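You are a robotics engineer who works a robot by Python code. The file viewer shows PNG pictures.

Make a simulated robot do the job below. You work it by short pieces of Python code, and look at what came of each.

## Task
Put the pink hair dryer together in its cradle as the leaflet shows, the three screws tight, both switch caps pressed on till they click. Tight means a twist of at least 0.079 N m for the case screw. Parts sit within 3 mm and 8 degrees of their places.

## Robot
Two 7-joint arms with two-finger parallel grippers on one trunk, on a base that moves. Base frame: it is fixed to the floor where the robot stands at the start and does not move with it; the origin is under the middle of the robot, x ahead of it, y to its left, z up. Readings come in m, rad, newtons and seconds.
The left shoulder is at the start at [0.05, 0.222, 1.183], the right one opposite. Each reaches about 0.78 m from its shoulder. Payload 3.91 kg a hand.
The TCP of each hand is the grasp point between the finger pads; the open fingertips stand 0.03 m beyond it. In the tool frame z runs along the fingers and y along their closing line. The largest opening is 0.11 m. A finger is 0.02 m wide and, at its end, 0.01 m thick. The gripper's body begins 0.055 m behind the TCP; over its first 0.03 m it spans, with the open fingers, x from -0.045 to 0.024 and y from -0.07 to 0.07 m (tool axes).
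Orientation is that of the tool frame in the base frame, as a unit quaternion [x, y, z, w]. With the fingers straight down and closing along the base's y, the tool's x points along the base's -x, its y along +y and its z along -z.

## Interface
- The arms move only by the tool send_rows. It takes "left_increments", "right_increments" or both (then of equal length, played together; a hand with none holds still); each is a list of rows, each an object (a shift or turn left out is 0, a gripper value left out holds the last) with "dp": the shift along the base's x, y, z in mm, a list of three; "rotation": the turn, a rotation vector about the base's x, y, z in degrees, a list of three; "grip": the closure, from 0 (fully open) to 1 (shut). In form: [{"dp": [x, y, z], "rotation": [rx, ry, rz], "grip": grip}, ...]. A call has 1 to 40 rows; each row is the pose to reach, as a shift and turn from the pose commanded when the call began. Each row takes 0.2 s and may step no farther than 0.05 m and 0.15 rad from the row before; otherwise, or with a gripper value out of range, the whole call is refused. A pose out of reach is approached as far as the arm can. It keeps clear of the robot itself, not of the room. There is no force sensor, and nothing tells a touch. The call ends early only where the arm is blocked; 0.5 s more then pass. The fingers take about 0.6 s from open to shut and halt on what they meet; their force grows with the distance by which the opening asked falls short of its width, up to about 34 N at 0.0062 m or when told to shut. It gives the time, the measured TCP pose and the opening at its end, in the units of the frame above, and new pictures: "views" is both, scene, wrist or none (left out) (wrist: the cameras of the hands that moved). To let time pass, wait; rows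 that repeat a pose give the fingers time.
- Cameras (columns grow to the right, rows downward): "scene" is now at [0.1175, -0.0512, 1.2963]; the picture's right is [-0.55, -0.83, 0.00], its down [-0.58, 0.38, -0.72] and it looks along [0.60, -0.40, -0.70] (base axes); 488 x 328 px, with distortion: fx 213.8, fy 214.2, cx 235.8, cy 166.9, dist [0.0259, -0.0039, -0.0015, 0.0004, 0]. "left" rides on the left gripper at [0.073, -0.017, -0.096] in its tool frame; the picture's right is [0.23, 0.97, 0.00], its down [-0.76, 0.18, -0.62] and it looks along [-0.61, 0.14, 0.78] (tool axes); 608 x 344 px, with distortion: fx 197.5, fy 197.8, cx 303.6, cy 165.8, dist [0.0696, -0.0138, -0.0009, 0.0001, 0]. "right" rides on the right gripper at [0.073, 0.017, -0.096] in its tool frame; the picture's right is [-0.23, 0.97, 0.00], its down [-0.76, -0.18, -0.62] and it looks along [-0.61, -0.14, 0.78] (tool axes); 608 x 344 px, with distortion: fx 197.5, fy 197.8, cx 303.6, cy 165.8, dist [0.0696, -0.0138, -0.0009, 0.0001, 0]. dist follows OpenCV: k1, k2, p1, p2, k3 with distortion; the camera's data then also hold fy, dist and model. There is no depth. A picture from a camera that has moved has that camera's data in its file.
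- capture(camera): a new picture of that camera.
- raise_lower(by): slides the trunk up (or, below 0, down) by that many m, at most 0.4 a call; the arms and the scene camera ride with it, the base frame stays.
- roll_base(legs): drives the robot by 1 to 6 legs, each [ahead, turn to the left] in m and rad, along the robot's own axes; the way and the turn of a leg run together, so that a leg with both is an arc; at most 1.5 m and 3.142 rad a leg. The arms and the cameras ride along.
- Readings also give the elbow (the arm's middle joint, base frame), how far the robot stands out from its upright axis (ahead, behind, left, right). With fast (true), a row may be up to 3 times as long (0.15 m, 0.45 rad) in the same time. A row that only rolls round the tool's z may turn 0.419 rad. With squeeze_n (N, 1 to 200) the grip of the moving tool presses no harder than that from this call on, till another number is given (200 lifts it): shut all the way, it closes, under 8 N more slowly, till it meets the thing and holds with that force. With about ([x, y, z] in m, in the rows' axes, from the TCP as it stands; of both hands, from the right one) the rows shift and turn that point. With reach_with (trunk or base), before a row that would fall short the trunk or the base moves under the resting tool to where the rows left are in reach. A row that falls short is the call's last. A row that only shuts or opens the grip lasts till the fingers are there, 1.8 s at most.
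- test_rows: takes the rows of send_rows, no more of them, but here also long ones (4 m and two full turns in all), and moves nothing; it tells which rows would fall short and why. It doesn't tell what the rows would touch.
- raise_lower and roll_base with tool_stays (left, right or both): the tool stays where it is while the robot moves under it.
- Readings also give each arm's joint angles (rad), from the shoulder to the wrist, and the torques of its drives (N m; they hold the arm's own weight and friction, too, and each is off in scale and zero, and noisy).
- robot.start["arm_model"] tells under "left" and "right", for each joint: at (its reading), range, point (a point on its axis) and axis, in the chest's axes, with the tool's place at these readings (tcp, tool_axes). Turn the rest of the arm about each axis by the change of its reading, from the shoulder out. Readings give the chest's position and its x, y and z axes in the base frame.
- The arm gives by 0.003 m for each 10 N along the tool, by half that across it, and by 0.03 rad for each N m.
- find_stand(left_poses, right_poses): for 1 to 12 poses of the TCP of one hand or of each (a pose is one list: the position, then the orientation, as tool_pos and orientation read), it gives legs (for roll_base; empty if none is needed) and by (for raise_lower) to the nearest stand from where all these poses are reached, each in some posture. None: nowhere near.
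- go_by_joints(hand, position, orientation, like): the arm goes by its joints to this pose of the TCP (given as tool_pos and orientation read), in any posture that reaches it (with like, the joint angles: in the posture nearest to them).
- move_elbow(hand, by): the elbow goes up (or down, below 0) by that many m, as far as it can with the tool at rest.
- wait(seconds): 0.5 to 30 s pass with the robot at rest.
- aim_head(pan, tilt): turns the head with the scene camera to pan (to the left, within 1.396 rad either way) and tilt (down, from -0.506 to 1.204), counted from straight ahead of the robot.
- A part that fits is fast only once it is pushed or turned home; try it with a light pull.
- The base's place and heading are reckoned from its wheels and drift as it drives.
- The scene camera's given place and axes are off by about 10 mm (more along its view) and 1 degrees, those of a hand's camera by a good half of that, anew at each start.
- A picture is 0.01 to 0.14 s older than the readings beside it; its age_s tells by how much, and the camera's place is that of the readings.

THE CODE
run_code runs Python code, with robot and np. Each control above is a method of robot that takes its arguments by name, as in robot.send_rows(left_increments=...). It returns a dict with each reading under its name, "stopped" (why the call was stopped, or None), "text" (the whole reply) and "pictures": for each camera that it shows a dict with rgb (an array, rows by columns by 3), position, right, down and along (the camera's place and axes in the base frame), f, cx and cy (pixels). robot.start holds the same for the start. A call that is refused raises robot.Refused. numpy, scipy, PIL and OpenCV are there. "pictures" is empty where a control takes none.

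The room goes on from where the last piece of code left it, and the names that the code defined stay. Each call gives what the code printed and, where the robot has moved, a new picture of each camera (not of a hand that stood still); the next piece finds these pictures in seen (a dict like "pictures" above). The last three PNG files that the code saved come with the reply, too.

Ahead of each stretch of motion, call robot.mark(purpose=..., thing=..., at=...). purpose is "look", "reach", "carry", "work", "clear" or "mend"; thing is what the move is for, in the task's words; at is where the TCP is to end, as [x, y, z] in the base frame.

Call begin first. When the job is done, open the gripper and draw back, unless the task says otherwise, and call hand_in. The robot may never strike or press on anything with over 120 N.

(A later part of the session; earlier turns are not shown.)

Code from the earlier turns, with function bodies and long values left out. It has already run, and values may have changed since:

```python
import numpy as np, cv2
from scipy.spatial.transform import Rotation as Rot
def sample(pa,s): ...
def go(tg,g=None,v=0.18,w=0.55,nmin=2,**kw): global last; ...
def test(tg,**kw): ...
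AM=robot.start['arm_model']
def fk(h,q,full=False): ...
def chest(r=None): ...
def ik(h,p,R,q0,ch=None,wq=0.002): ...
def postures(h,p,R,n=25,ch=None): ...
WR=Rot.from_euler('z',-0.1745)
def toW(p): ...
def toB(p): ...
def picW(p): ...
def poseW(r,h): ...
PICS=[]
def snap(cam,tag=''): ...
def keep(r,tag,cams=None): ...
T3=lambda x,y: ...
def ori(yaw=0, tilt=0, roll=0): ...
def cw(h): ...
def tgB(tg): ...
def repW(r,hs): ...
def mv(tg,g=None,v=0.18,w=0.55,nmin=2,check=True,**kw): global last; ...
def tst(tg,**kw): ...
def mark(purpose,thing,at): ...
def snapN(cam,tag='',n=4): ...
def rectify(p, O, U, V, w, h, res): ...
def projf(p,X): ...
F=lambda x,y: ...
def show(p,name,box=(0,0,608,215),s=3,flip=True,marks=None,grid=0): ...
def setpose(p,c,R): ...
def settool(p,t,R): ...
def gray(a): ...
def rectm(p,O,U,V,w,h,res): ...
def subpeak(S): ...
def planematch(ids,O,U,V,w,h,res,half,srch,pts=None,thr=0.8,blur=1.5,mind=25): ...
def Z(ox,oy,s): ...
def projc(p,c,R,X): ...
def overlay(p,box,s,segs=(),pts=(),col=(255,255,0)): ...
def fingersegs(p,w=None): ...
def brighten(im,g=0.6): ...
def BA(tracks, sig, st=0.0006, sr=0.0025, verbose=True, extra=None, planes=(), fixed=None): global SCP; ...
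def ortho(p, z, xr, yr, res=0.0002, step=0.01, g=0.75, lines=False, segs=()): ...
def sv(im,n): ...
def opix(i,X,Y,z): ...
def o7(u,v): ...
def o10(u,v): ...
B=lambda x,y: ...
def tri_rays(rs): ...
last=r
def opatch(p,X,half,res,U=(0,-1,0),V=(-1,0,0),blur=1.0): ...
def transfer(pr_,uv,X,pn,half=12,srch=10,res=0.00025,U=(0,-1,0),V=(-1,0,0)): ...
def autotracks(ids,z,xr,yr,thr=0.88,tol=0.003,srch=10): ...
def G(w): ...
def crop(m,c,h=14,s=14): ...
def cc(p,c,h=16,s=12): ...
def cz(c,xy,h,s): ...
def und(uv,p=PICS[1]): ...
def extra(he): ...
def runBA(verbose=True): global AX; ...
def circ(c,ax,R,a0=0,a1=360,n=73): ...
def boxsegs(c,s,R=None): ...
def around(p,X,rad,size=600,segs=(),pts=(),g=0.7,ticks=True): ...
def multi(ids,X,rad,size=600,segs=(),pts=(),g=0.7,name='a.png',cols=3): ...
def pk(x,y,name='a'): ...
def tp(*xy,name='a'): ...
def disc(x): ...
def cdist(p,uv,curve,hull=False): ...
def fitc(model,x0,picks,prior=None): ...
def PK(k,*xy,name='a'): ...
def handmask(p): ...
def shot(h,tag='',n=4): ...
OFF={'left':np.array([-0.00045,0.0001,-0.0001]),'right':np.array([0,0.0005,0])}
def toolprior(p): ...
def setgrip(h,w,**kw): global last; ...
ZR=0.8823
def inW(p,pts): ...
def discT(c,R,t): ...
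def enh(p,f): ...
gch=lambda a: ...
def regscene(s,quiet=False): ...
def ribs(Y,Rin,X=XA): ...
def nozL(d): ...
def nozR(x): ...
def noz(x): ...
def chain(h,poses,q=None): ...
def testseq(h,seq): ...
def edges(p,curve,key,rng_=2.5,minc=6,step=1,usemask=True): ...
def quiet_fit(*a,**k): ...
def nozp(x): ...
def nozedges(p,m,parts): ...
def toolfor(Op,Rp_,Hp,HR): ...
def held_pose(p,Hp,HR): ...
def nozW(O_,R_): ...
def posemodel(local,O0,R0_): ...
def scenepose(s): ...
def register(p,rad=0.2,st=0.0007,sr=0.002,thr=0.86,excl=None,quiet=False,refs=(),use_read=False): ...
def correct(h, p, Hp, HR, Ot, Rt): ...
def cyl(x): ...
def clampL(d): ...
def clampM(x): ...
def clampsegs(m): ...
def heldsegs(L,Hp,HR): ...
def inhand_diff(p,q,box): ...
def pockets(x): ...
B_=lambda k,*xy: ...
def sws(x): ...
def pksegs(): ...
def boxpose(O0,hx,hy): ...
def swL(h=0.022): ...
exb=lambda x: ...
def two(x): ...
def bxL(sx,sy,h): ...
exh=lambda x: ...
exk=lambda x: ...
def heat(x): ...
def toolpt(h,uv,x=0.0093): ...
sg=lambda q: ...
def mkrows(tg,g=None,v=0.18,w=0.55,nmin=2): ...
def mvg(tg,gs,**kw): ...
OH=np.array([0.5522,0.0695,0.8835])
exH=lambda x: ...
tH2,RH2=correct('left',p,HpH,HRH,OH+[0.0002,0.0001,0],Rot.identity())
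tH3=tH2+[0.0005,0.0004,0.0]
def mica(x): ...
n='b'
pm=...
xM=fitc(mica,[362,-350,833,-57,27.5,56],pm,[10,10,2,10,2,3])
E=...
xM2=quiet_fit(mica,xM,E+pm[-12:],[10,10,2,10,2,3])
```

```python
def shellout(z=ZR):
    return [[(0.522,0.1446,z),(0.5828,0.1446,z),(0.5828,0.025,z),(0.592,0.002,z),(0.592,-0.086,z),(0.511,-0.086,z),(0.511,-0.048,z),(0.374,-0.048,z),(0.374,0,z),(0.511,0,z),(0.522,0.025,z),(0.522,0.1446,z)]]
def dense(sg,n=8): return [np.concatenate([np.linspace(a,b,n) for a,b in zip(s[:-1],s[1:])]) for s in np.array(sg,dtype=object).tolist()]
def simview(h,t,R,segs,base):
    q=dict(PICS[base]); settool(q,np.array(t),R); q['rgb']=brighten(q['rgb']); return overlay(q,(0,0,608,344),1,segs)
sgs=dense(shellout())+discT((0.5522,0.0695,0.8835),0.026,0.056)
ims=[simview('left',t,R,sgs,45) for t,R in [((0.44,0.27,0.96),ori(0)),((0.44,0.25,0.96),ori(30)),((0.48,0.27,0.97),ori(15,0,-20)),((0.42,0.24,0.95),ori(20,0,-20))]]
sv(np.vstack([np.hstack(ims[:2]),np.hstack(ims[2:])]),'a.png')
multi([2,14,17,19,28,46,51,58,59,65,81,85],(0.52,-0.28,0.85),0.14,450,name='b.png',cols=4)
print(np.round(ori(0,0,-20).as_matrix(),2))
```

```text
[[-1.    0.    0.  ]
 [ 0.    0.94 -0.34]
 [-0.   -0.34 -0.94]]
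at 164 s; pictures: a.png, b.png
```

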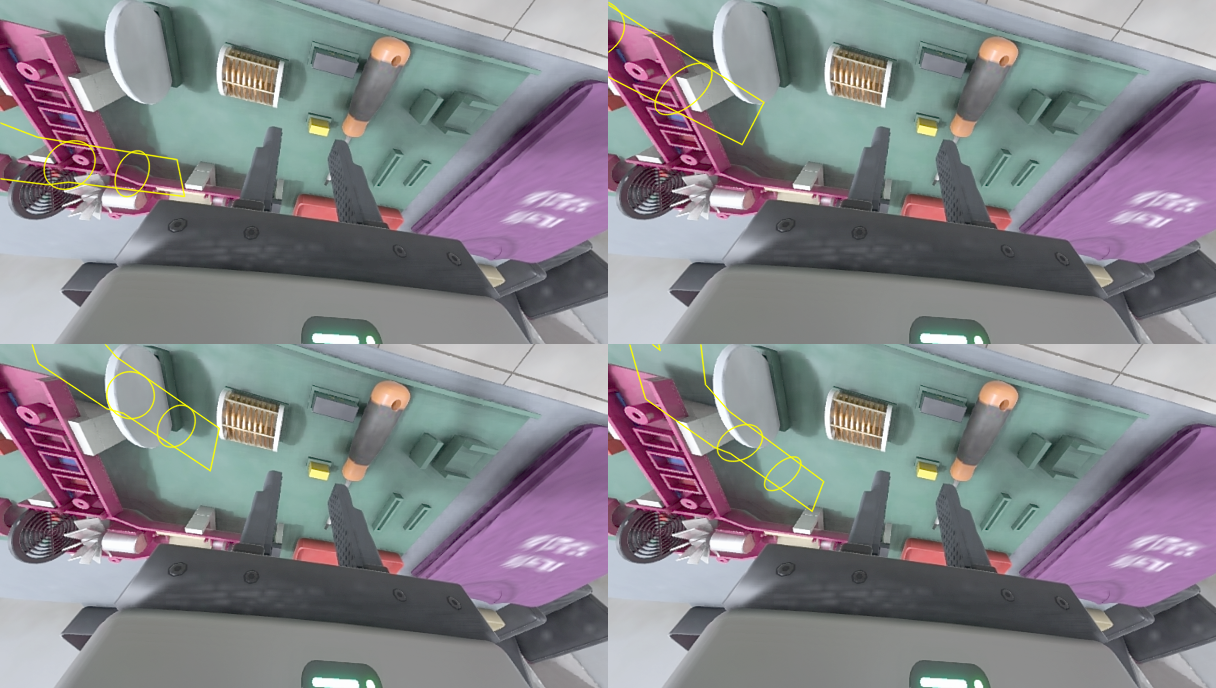

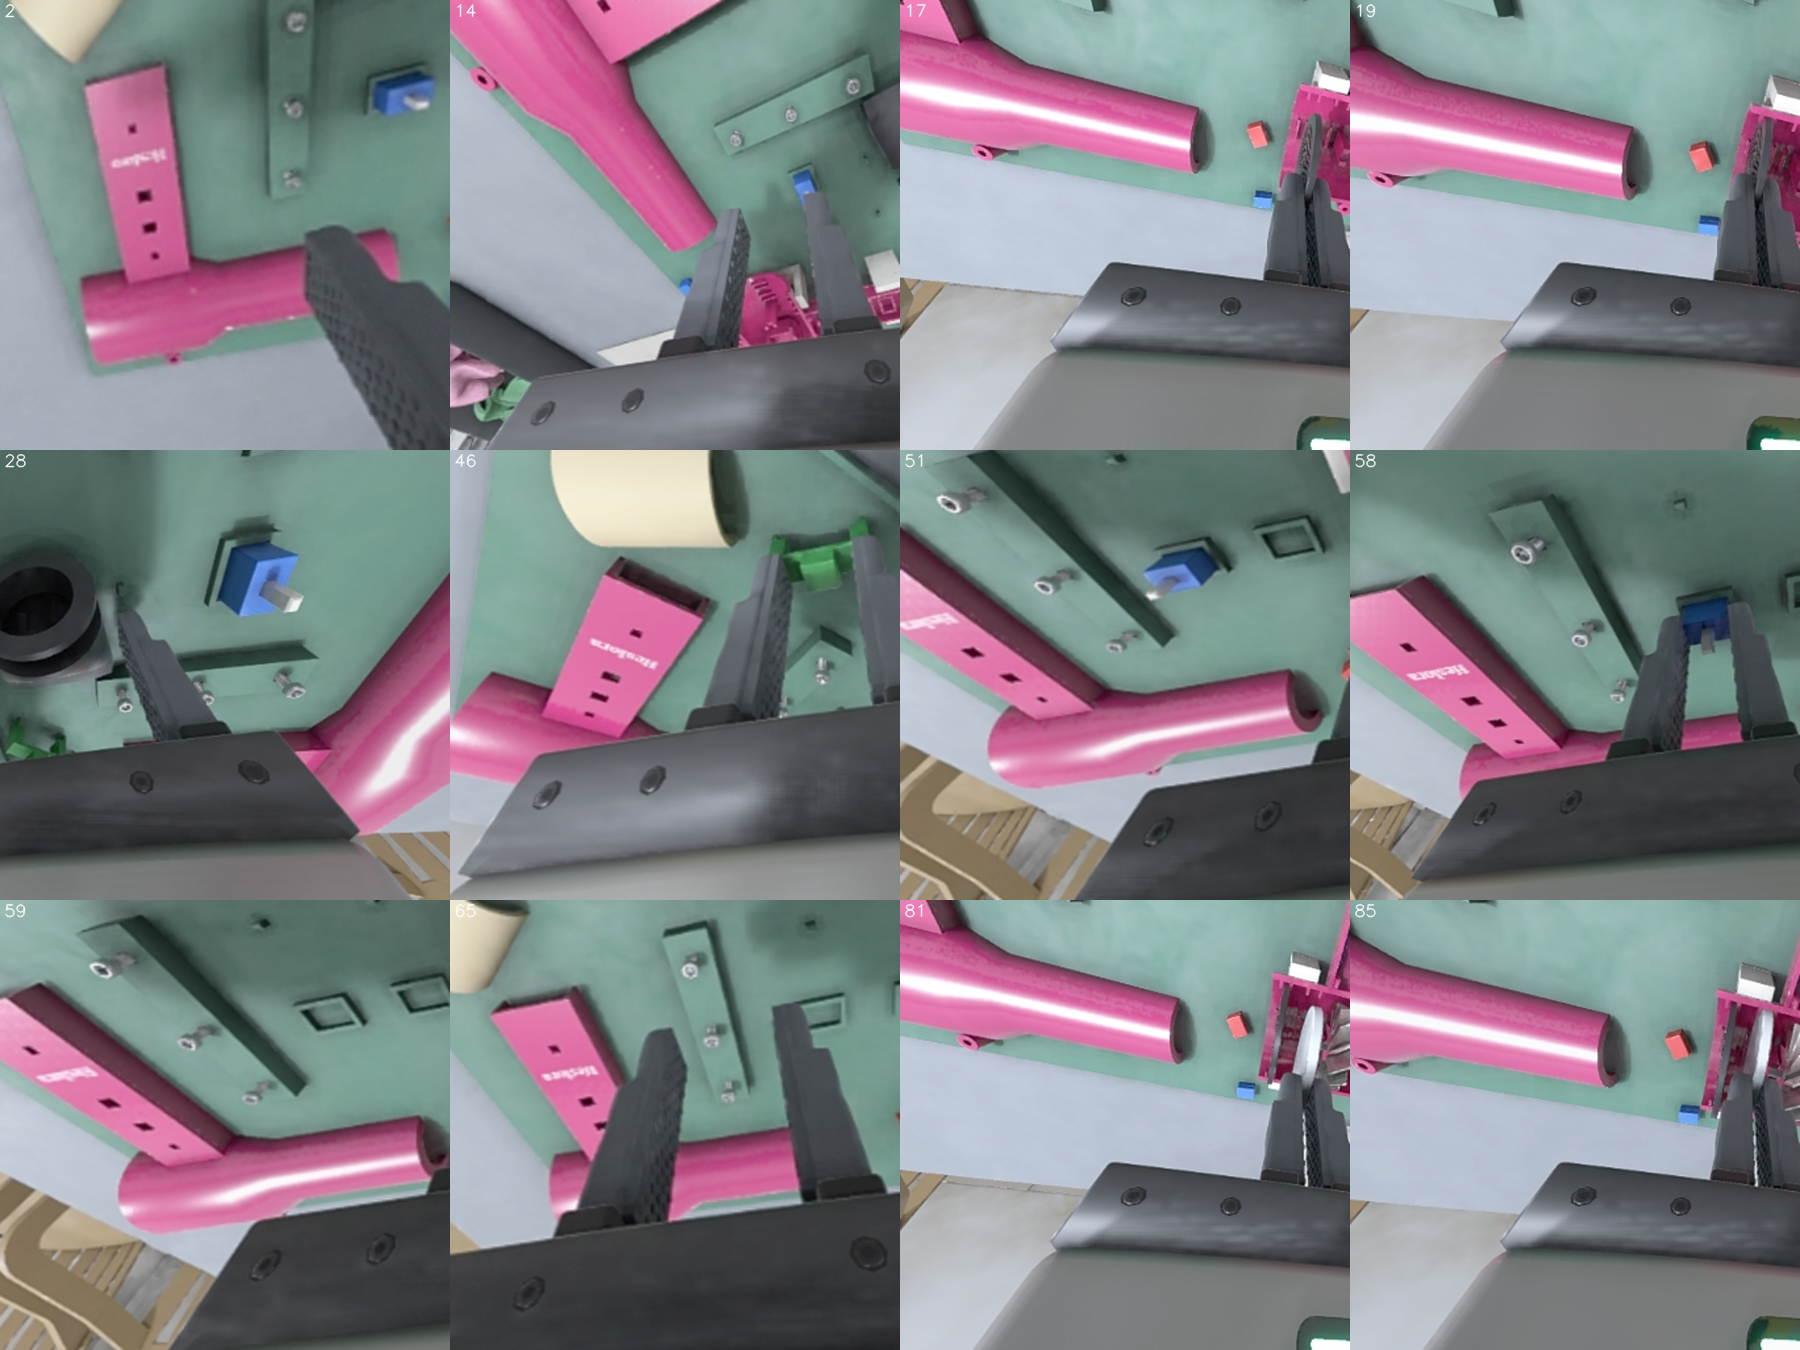

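```python
multi([18,46,51,58,59,65],(0.475,-0.335,0.85),0.085,600)
multi([17,21,81,14,51,59],(0.59,-0.25,0.85),0.13,600,name='b.png')
```

```text
at 164 s; pictures: a.png, b.png
```

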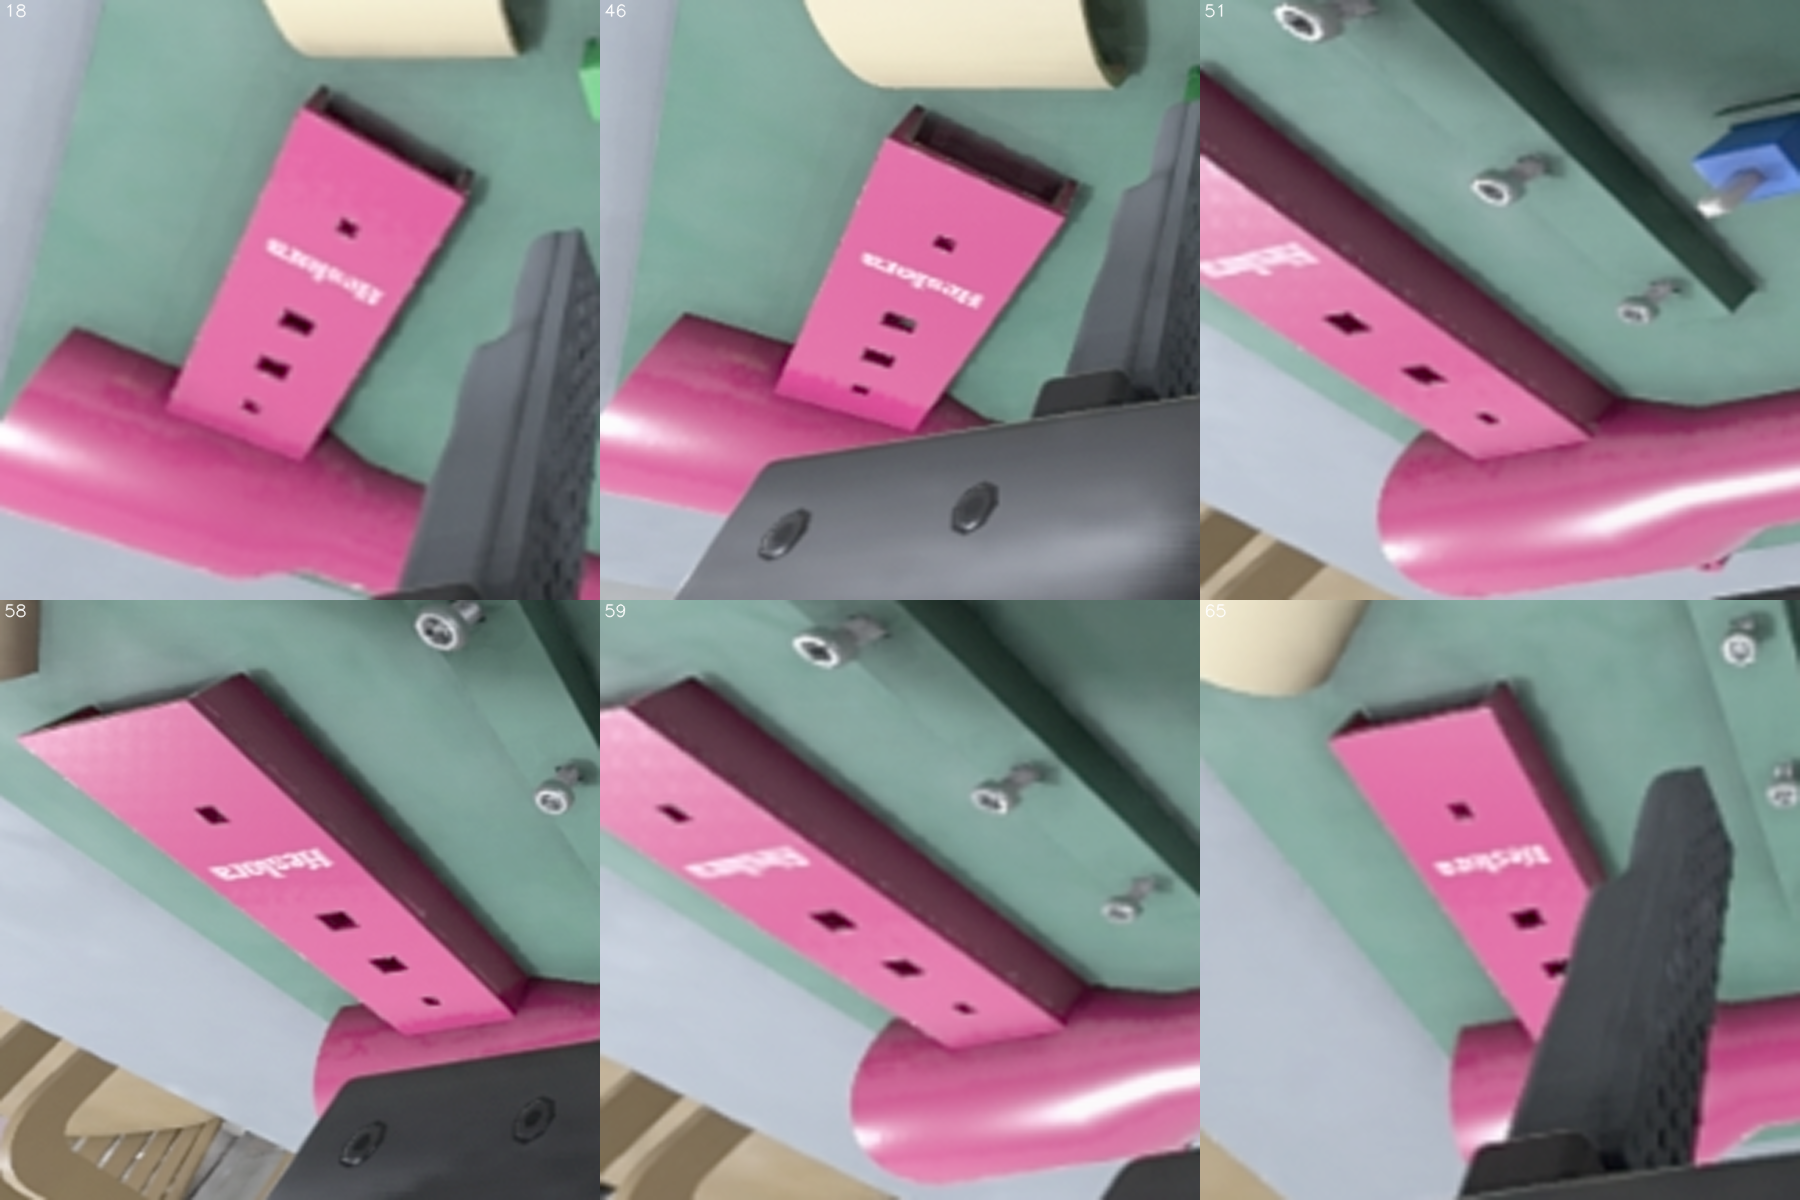

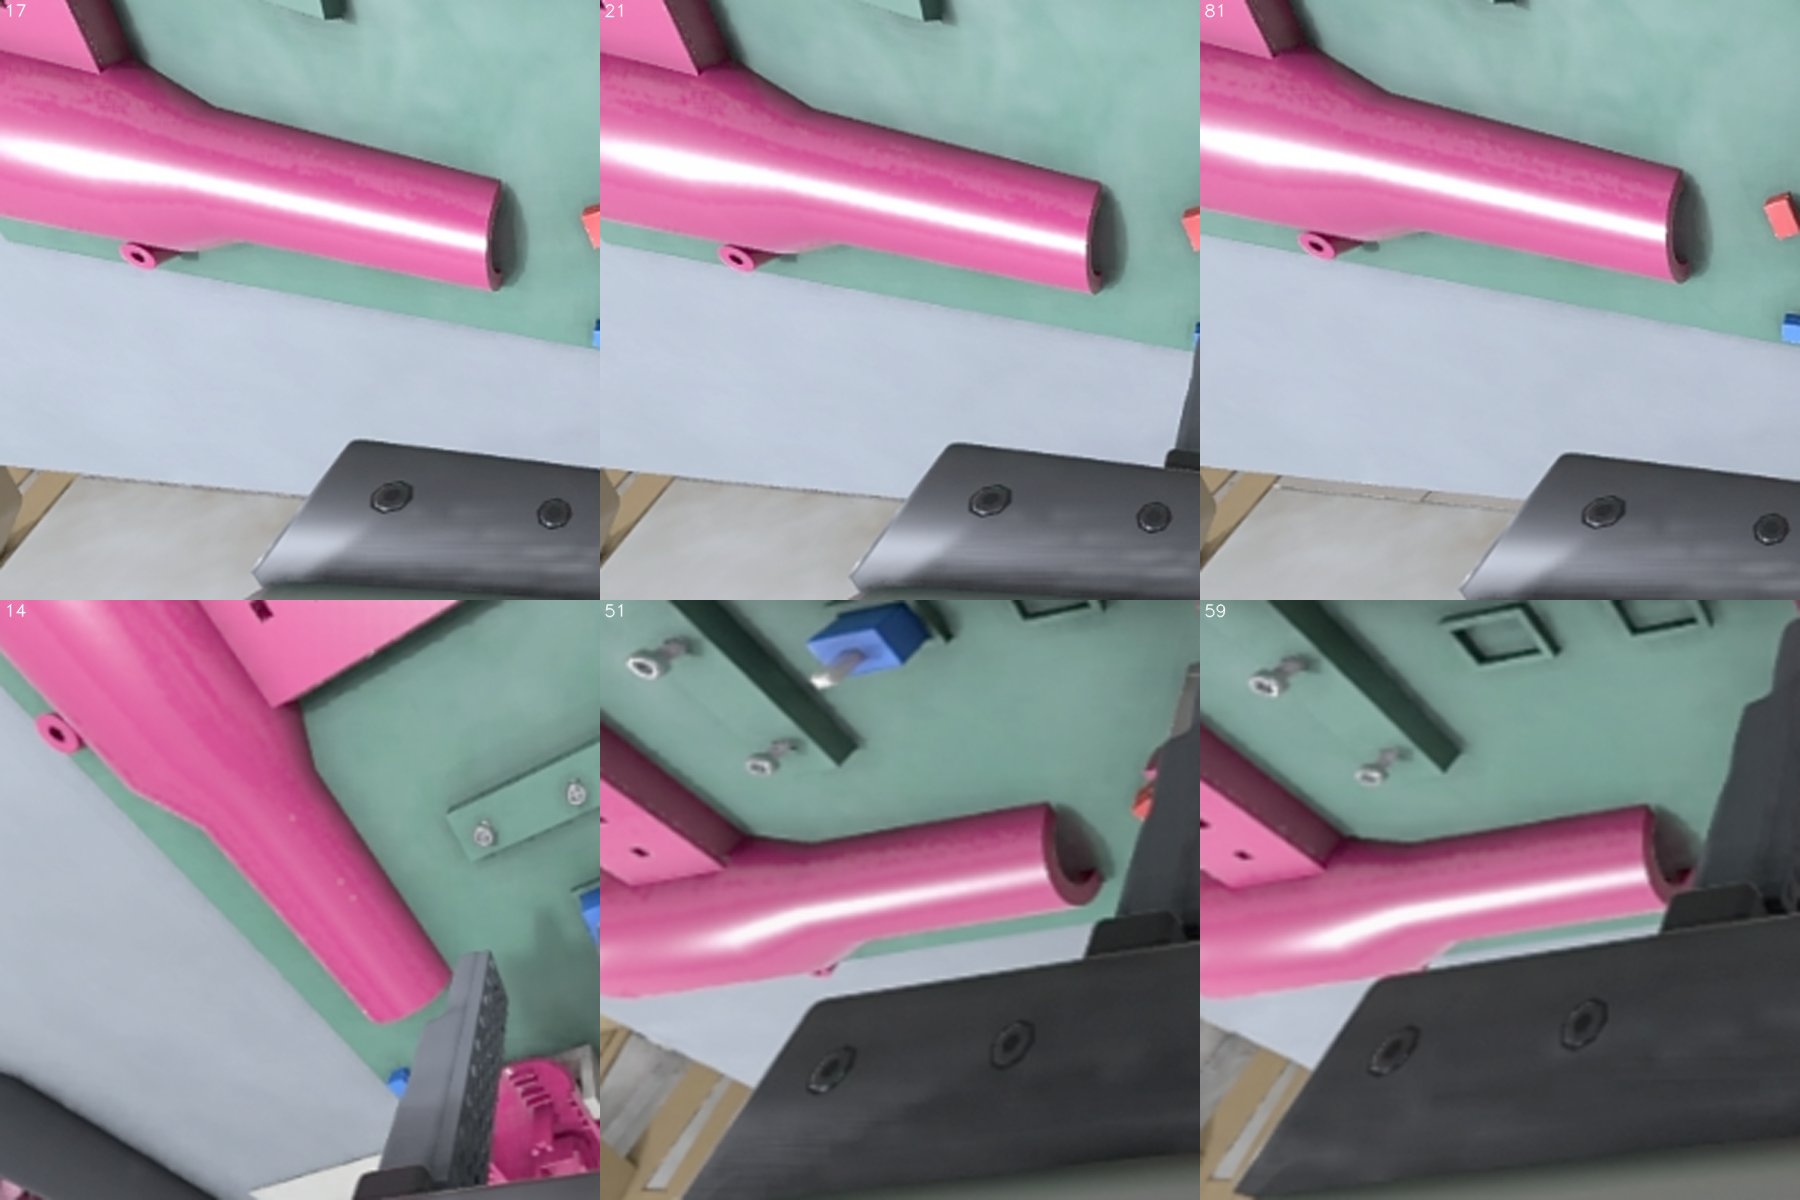

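```python
US={}
UP={'h1':[(347,228),(945,243),(211,814),(674,813),(1460,810)],
'blue':[(297,322),(899,321),(1348,323),(338,919),(832,920),(1528,918)],
'red':[(273,368),(879,358),(1424,374),(389,964),(903,968)],
'h2':[(251,406),(860,389),(1488,418),(431,1001),(963,1008)],
'eR':[(303,110),(889,139),(20,737),(1330,741)],
'eL':[(463,200),(1064,212),(191,698),(632,706),(1490,705)],
'eLb':[(472,172),(1075,181),(244,673),(695,677),(1505,681)],
'jR':[(167,411),(776,392),(1478,459),(410,1034),(951,1047)],
'jL':[(302,461),(919,430),(1591,437),(515,1015),(1065,1024)],
'jLb':[(1620,398),(530,978),(1090,987)],
'rearNb':[(75,327),(686,313),(343,1008),(1460,1025)]}
UPK=[]
for k,v in UP.items():
    print(k,end=' '); US[k]=tp(*v); UPK+=PK(k,*v)
UPb={'lug':[(138,256),(737,258),(1316,244),(57,734)],'frontNb':[(500,180),(1100,182),(1680,169),(1050,804),(1648,804)],'jL':[(102,73),(700,74),(1276,56),(274,707),(728,868),(1322,869)]}
for k,v in UPb.items():
    print(k,end=' '); x=tp(*v,name='b'); US.setdefault(k,x); UPK+=PK(k,*v,name='b')
```

```text
h1 [ 440.7 -332.4  849.1] [[0.7, 0.1], [0.2, -0.6], [-0.2, -0.1], [0.5, 0.4], [-0.5, 0.4]]
blue [ 485.6 -332.6  848.9] [[0.5, 0.2], [0.4, -0.5], [0.1, -0.1], [-0.6, 0.0], [0.8, 0.2], [-0.7, 0.4]]
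red [ 509.7 -332.6  849.3] [[0.4, 0.0], [-0.0, -0.5], [-0.3, 0.2], [-0.6, 0.0], [0.5, 0.3]]
h2 [ 532.8 -333.   849.2] [[0.4, 0.2], [-0.0, -0.5], [-0.2, 0.1], [-0.7, -0.2], [0.5, 0.4]]
eR [ 411.8 -355.7  848.5] [[0.4, 0.1], [0.3, -0.5], [0.4, 0.4], [-0.5, 0.3]]
eL [ 411.6 -308.6  847.4] [[0.7, -0.7], [0.3, 0.3], [0.6, 0.2], [0.5, 0.5], [-0.7, 0.6]]
eLb [ 411.8 -309.1  832.1] [[0.6, 0.0], [0.5, -0.5], [-0.3, 0.1], [0.8, 0.5], [-0.6, 0.5]]
jR [ 551.3 -356.2  849.1] [[0.4, -0.0], [0.2, -0.2], [0.3, 0.0], [-1.5, 0.1], [0.7, 0.3]]
jL [ 549.5 -308.   849.6] [[1.0, -0.1], [-0.7, -0.5], [-0.2, -0.0], [-0.3, 0.2], [0.1, 0.7]]
jLb [ 545.6 -305.3  835.3] [[-0.5, 0.1], [0.0, -0.2], [0.4, 0.0]]
rearNb [ 547.8 -394.4  832.4] [[0.6, 0.1], [0.0, -0.7], [-0.5, -0.6], [0.1, 1.0]]
lug [ 636.3 -332.4  849.5] [[-0.1, -0.0], [-0.4, -0.6], [0.5, 0.6], [-0.0, 0.1]]
frontNb [ 559.8 -164.2  833.1] [[-0.0, 0.4], [0.0, 0.1], [0.6, 0.3], [-0.5, -0.5], [-0.1, 0.2]]
jL [ 550.8 -308.6  848.7] [[-0.5, -0.7], [-0.4, -1.3], [-0.7, 0.1], [-0.3, -0.2], [-0.7, -0.2], [1.9, 0.4]]
at 164 s; pictures: none, as the robot has not moved
```

```python
tLp=np.array([0.425,0.245,0.96])
mark('clear','heater',tLp)
setgrip('left',0.062)
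mv({'left':[(tH3+[0,0,0.05],RH2,0.1),(np.array([0.49,0.13,0.968]),ori(0)),(tLp,ori(0))]})
pl=shot('left','watch barrel'); register(pl,rad=0.3,excl=exk); PL=pl
cM=np.array(xM2[:3])/1000; yM=xM2[3]+90; RM=Rot.from_euler('z',yM,degrees=True)
tM=cM+[0,0,0.0261+0.021]-OFF['right']; print(tM,yM)
mark('reach','mica sleeve',tM)
mv({'right':[(tM+[0,0,0.05],ori(yM)),(tM,ori(yM),0.07)]},g={'right':G(0.074)})
p=shot('right','at mica')
multi([p['id']],cM+[0,0,0.015],0.06,900,segs=lambda q:list(mica(xM2).values())+fingersegs(q,0.074))
multi([pl['id']],OH,0.06,800,name='b.png',segs=discT(OH,0.0218,0.0545))
```

```text
t 164.7 stopped None
  left [0.5516 0.0689 0.9089] err mm [-0.2 -0.6 -0.4] deg [ 0.05 -0.23 -0.06] w 0.062 
    q [1.363, 0.37, -1.543, 1.44, 1.386, -1.499, 1.07] tq [12.09, -0.4, 5.18, 0.62, 0.1, -0.13, 0.04]
t 167.4 stopped None
  left [0.424  0.246  0.9587] err mm [-1.   1.  -1.3] deg [-0.08 -0.35  0.01] w 0.062 
    q [1.388, 1.129, -1.485, 2.173, 1.459, -1.545, 1.038] tq [7.8, 0.51, 4.57, 0.07, 0.19, -0.19, 0.09]
pic 93 left watch barrel
reg 93 n 7 0 med 0.49 0.00 T-cmd mm [-0.41  0.11 -0.54] deg [-0.05 -0.23  0.05]
[ 0.3644 -0.3518  0.8781] 36.44964274538111
t 169.9 stopped None
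  right [ 0.3628 -0.3519  0.8766] err mm [-1.6 -0.1 -1.5] deg [0.   0.   0.04] w 0.0739 
    q [1.269, 1.524, -1.712, 2.208, 1.285, -1.229, 0.101] tq [5.36, 2.12, 5.01, 1.28, -0.07, 0.04, 0.06]
pic 94 right at mica
at 170 s; pictures: scene, right, left, a.png, b.png
```

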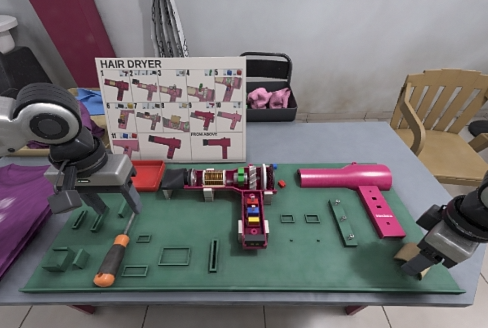

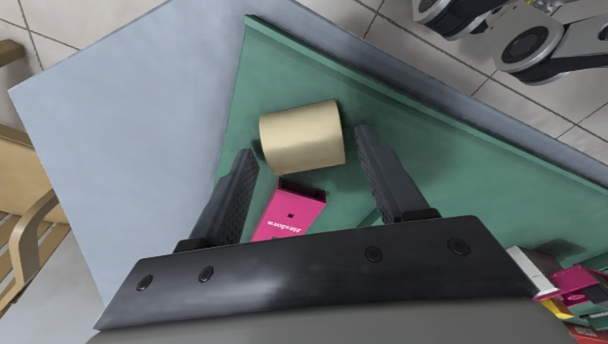

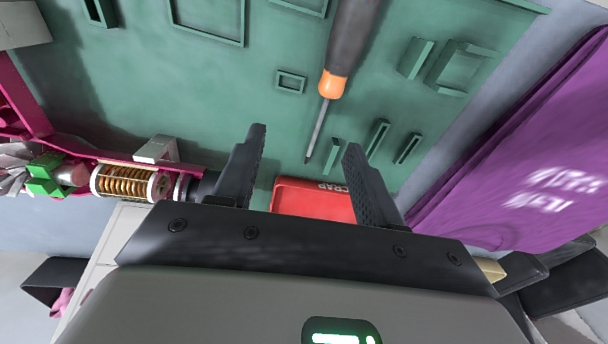

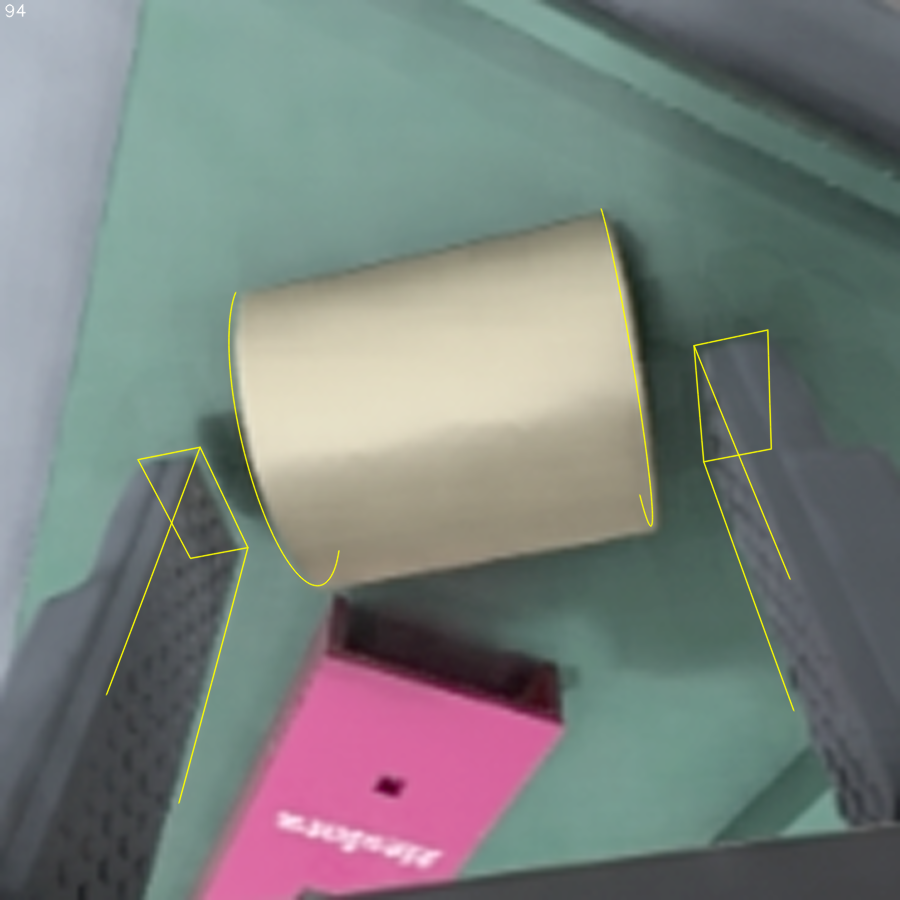

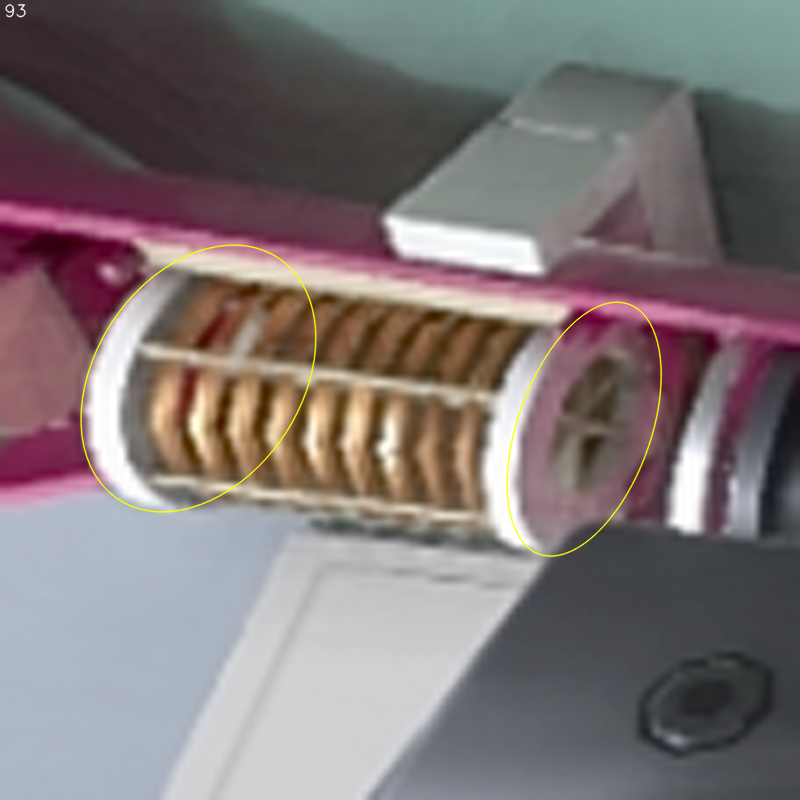

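```python
setgrip('right',None,squeeze_n=15)
pg=shot('right','mica gripped')
# local model: axis along local y, origin at centre of the flat side
LM={'+':circ((0,0.028,0),(0,1,0),0.026,0,180,61),'-':circ((0,-0.028,0),(0,1,0),0.026,0,180,61),
    'n':np.linspace((-0.026,-0.028,0),(-0.026,0.028,0),30)}
mm=posemodel(LM,cM,RM); x=np.zeros(6)
for it in range(2):
    m=mm(x); E=edges(pg,m['+'][32:],'+',2,usemask=False)+edges(pg,m['-'][32:],'-',2,usemask=False)+edges(pg,m['n'],'n',2,usemask=False)
    x=quiet_fit(mm,np.zeros(6),E,[2,2,1,.3,.3,2])
cM1=cM+x[:3]/1000; RM1=Rot.from_rotvec(np.radians(x[3:]))*RM
t0,R0=pg['T']; HpM=R0.inv().apply(cM1-t0); HRM=R0.inv()*RM1; print(HpM,np.degrees((HRM*ori(0)).as_rotvec()))
multi([pg['id']],cM+[0,0,0.015],0.06,900,segs=heldsegs(LM,HpM,HRM),name='c.png')
HpM[1]=0; HRM=ori(0).inv()
OM=np.array([0.5523,0.0696,0.8825]); tM1,RM2=toolfor(OM,Rot.identity(),HpM,HRM); print(tM1)
tc,Rc=cw('right')
mark('carry','mica sleeve',tM1)
mv({'right':[(tc+[0,0,0.035],Rc,0.1),(np.array([0.43,-0.20,0.975]),ori(20)),(np.array([0.52,0.03,0.985]),ori(0)),(tM1+[0,0,0.045],ori(0),0.12),(tM1+[0,0,0.028],ori(0),0.07)]})
p=shot('right','mica hover'); register(p,excl=exk)
print(inhand_diff(p,pg,(265,105,340,165)))
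pl=shot('left','watch mica'); settool(pl,*PL['T'])
bed2=[[(0.5263,0.0416,ZR),(0.5783,0.0416,ZR),(0.5783,0.0976,ZR),(0.5263,0.0976,ZR),(0.5263,0.0416,ZR)]]
sg=lambda q:heldsegs(LM,HpM,HRM)(p)+bed2
multi([p['id'],pl['id']],OM+[0,0,0.02],0.06,800,segs=sg)
multi([p['id'],pl['id']],OM+[0,0,0.02],0.06,800,name='b.png')
print(held_pose(p,HpM,HRM)[0])
```

```text
t 171.3 stopped None
  right [ 0.3628 -0.3518  0.8768] err mm [-1.6  0.  -1.3] deg [0.11 0.05 0.04] w 0.0549 
    q [1.269, 1.524, -1.71, 2.208, 1.286, -1.229, 0.099] tq [5.41, 1.72, 4.96, 0.48, 0.06, -0.01, 0.02]
pic 95 right mica gripped
fit [ 0.78  0.25  0.32 -0.61 -0.11 -0.13] sd [0.13 0.09 0.2  0.35 0.29 0.23]  n 82 med 0.2
fit [ 0.8   0.3   0.33 -0.67 -0.08  0.03] sd [0.13 0.09 0.2  0.36 0.29 0.25]  n 82 med 0.3
[-0.0013 -0.0005  0.0464] [ 0.6561  0.3468 -0.0052]
[0.551  0.0696 0.9289]
t 175.6 stopped None
  right [0.5509 0.0701 0.9574] err mm [-0.1  0.5  0.5] deg [0.   0.   0.13] w 0.0549 
    q [1.485, -0.058, -1.566, 1.086, 1.491, -1.541, 1.143] tq [15.29, -0.52, 5.24, 0.23, -0.07, 0.12, 0.03]
pic 96 right mica hover
reg 96 n 20 19 med 0.83 0.13 T-cmd mm [0.37 0.03 0.4 ] deg [-0.02 -0.01  0.08]
(array([-0.2 , -2.16], dtype=float32), 0.77)
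pic 97 left watch mica
[0.5527 0.0696 0.9109]
at 176 s; pictures: scene, right, c.png, a.png, b.png
```

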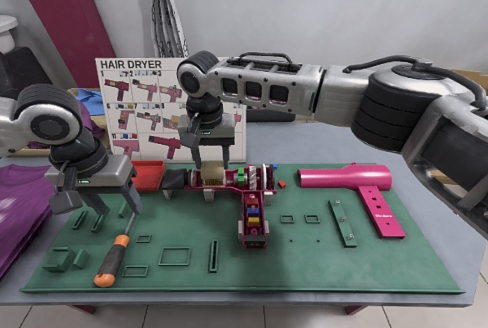

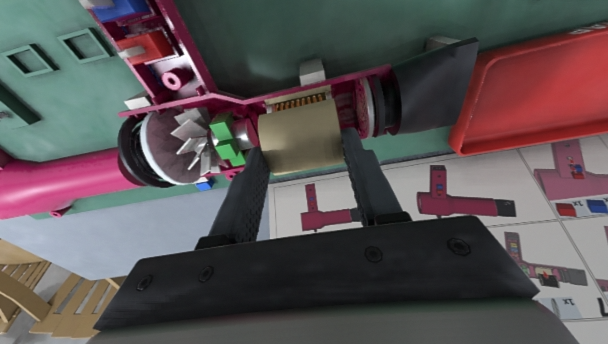

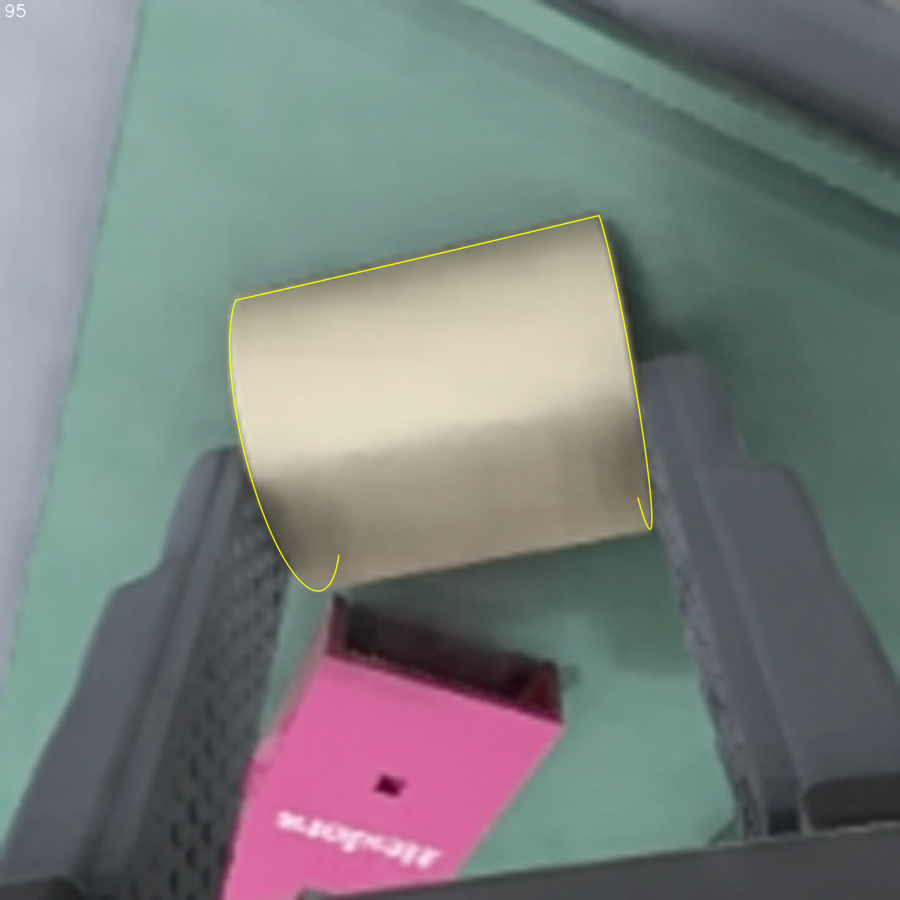

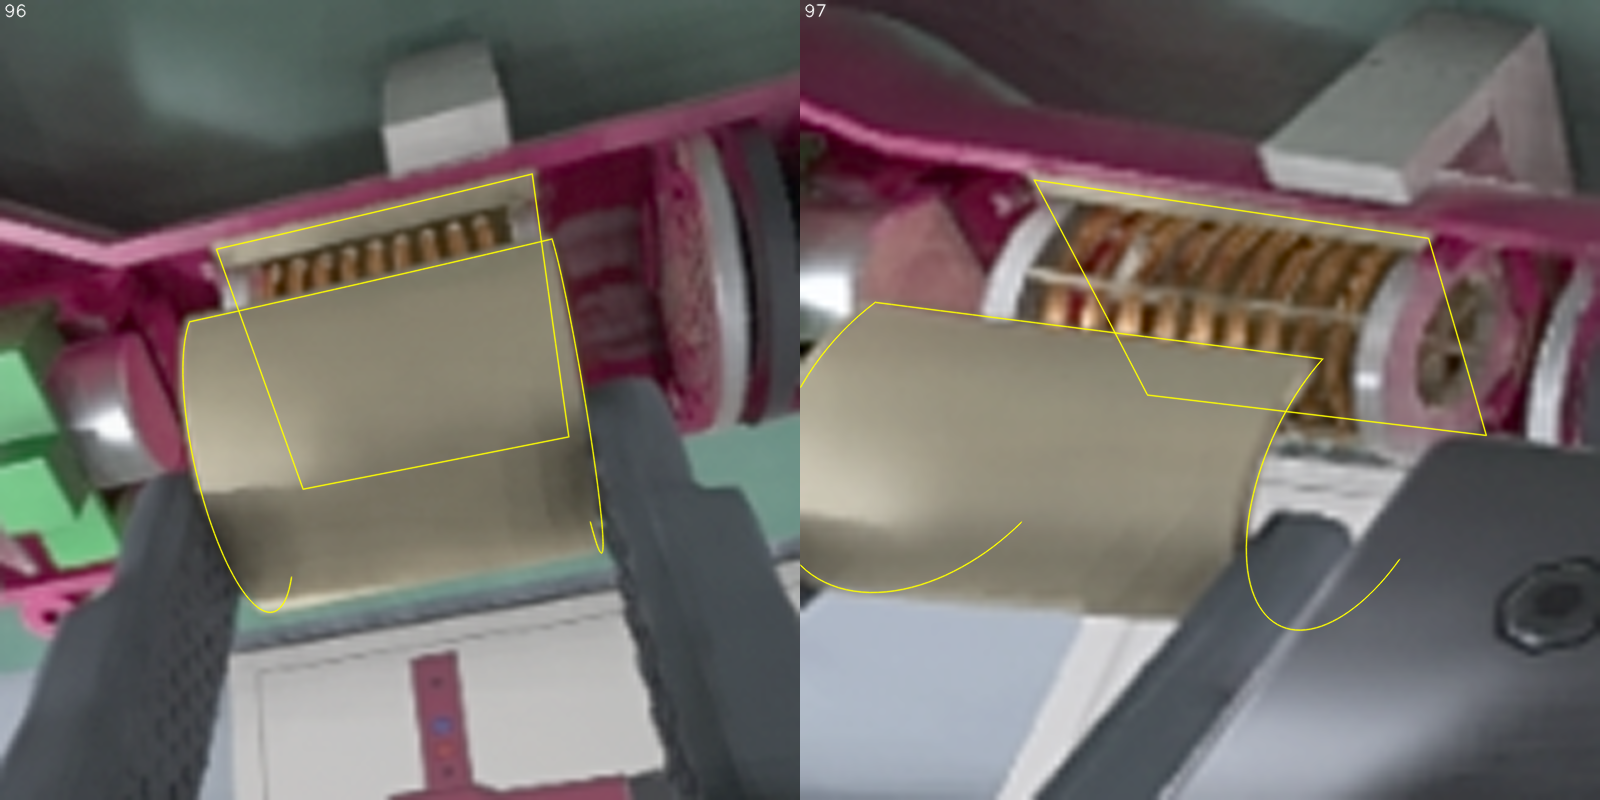

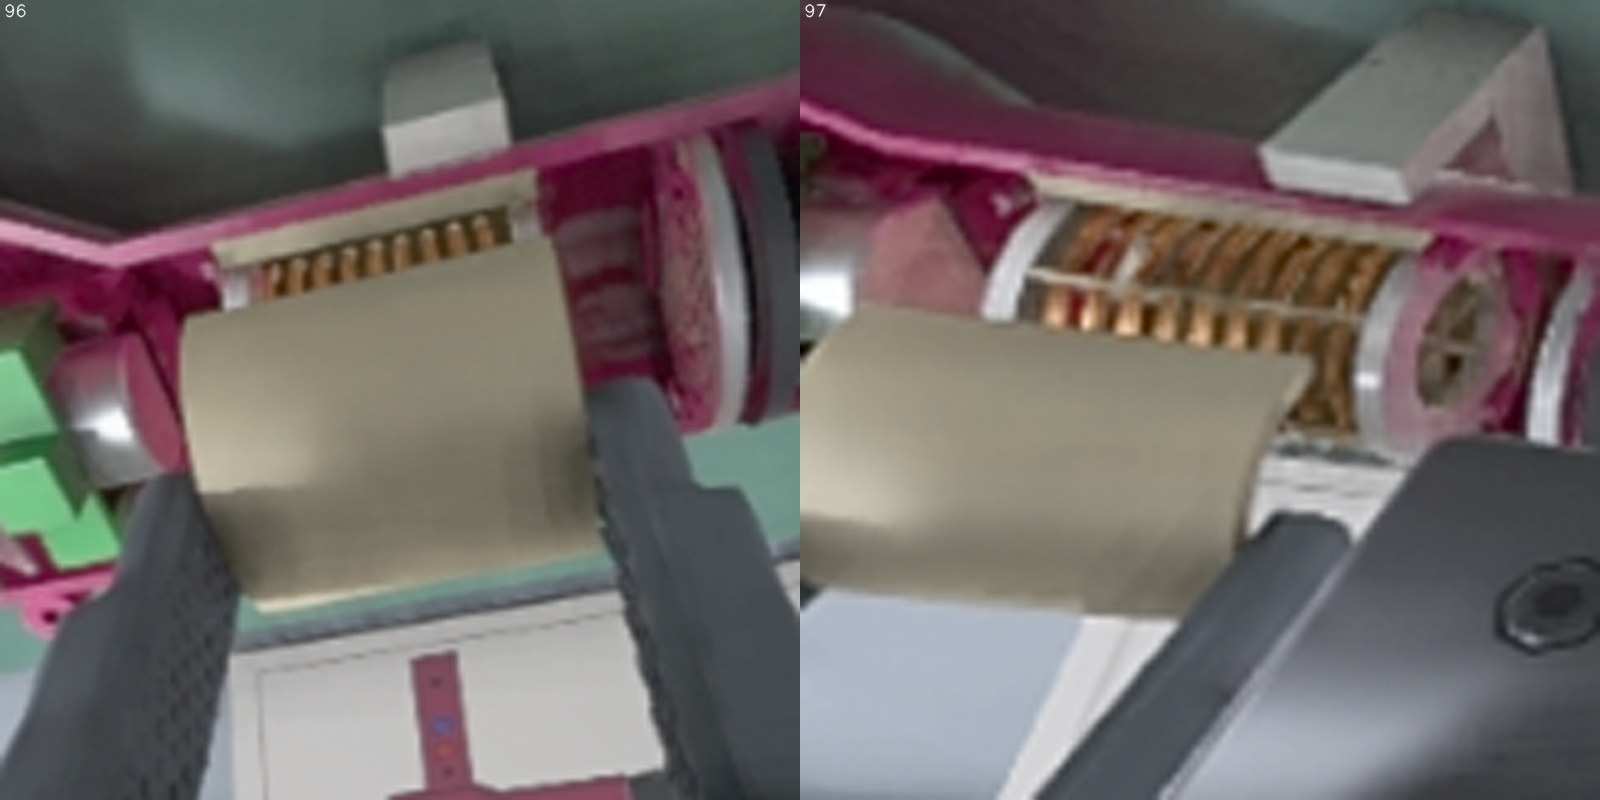

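```python
tM2,RM3=correct('right',p,HpM,HRM,OM+[-0.0001,0.0002,0],Rot.identity()); print(tM2)
mv({'right':[(tM2+[0,0,0.018],RM3,0.05),(tM2+[0,0,0.004],RM3,0.025)]})
p=shot('right','mica entering'); register(p,st=0.001,refs=[PICS[96]],excl=exk)
pl=shot('left','watch mica'); settool(pl,*PL['T'])
multi([p['id'],pl['id']],OM+[0,0,0.01],0.055,800,segs=sg)
multi([p['id'],pl['id']],OM+[0,0,0.01],0.055,800,name='b.png')
print(held_pose(p,HpM,HRM)[0])
```

```text
[0.5506 0.0698 0.9285]
t 177.1 stopped None
  right [0.55   0.0696 0.9325] err mm [-0.6 -0.1  0. ] deg [-0.13 -0.02  0.21] w 0.0549 
    q [1.466, -0.063, -1.618, 1.072, 1.499, -1.487, 1.141] tq [14.3, -0.56, 5.44, -0.12, -0.01, 0.1, 0.01]
pic 98 right mica entering
reg 98 n 27 7 med 0.34 0.12 T-cmd mm [ 0.59 -0.1  -0.34] deg [-0.02  0.03  0.13]
pic 99 left watch mica
[0.5524 0.0697 0.8858]
at 177 s; pictures: scene, right, a.png, b.png
```

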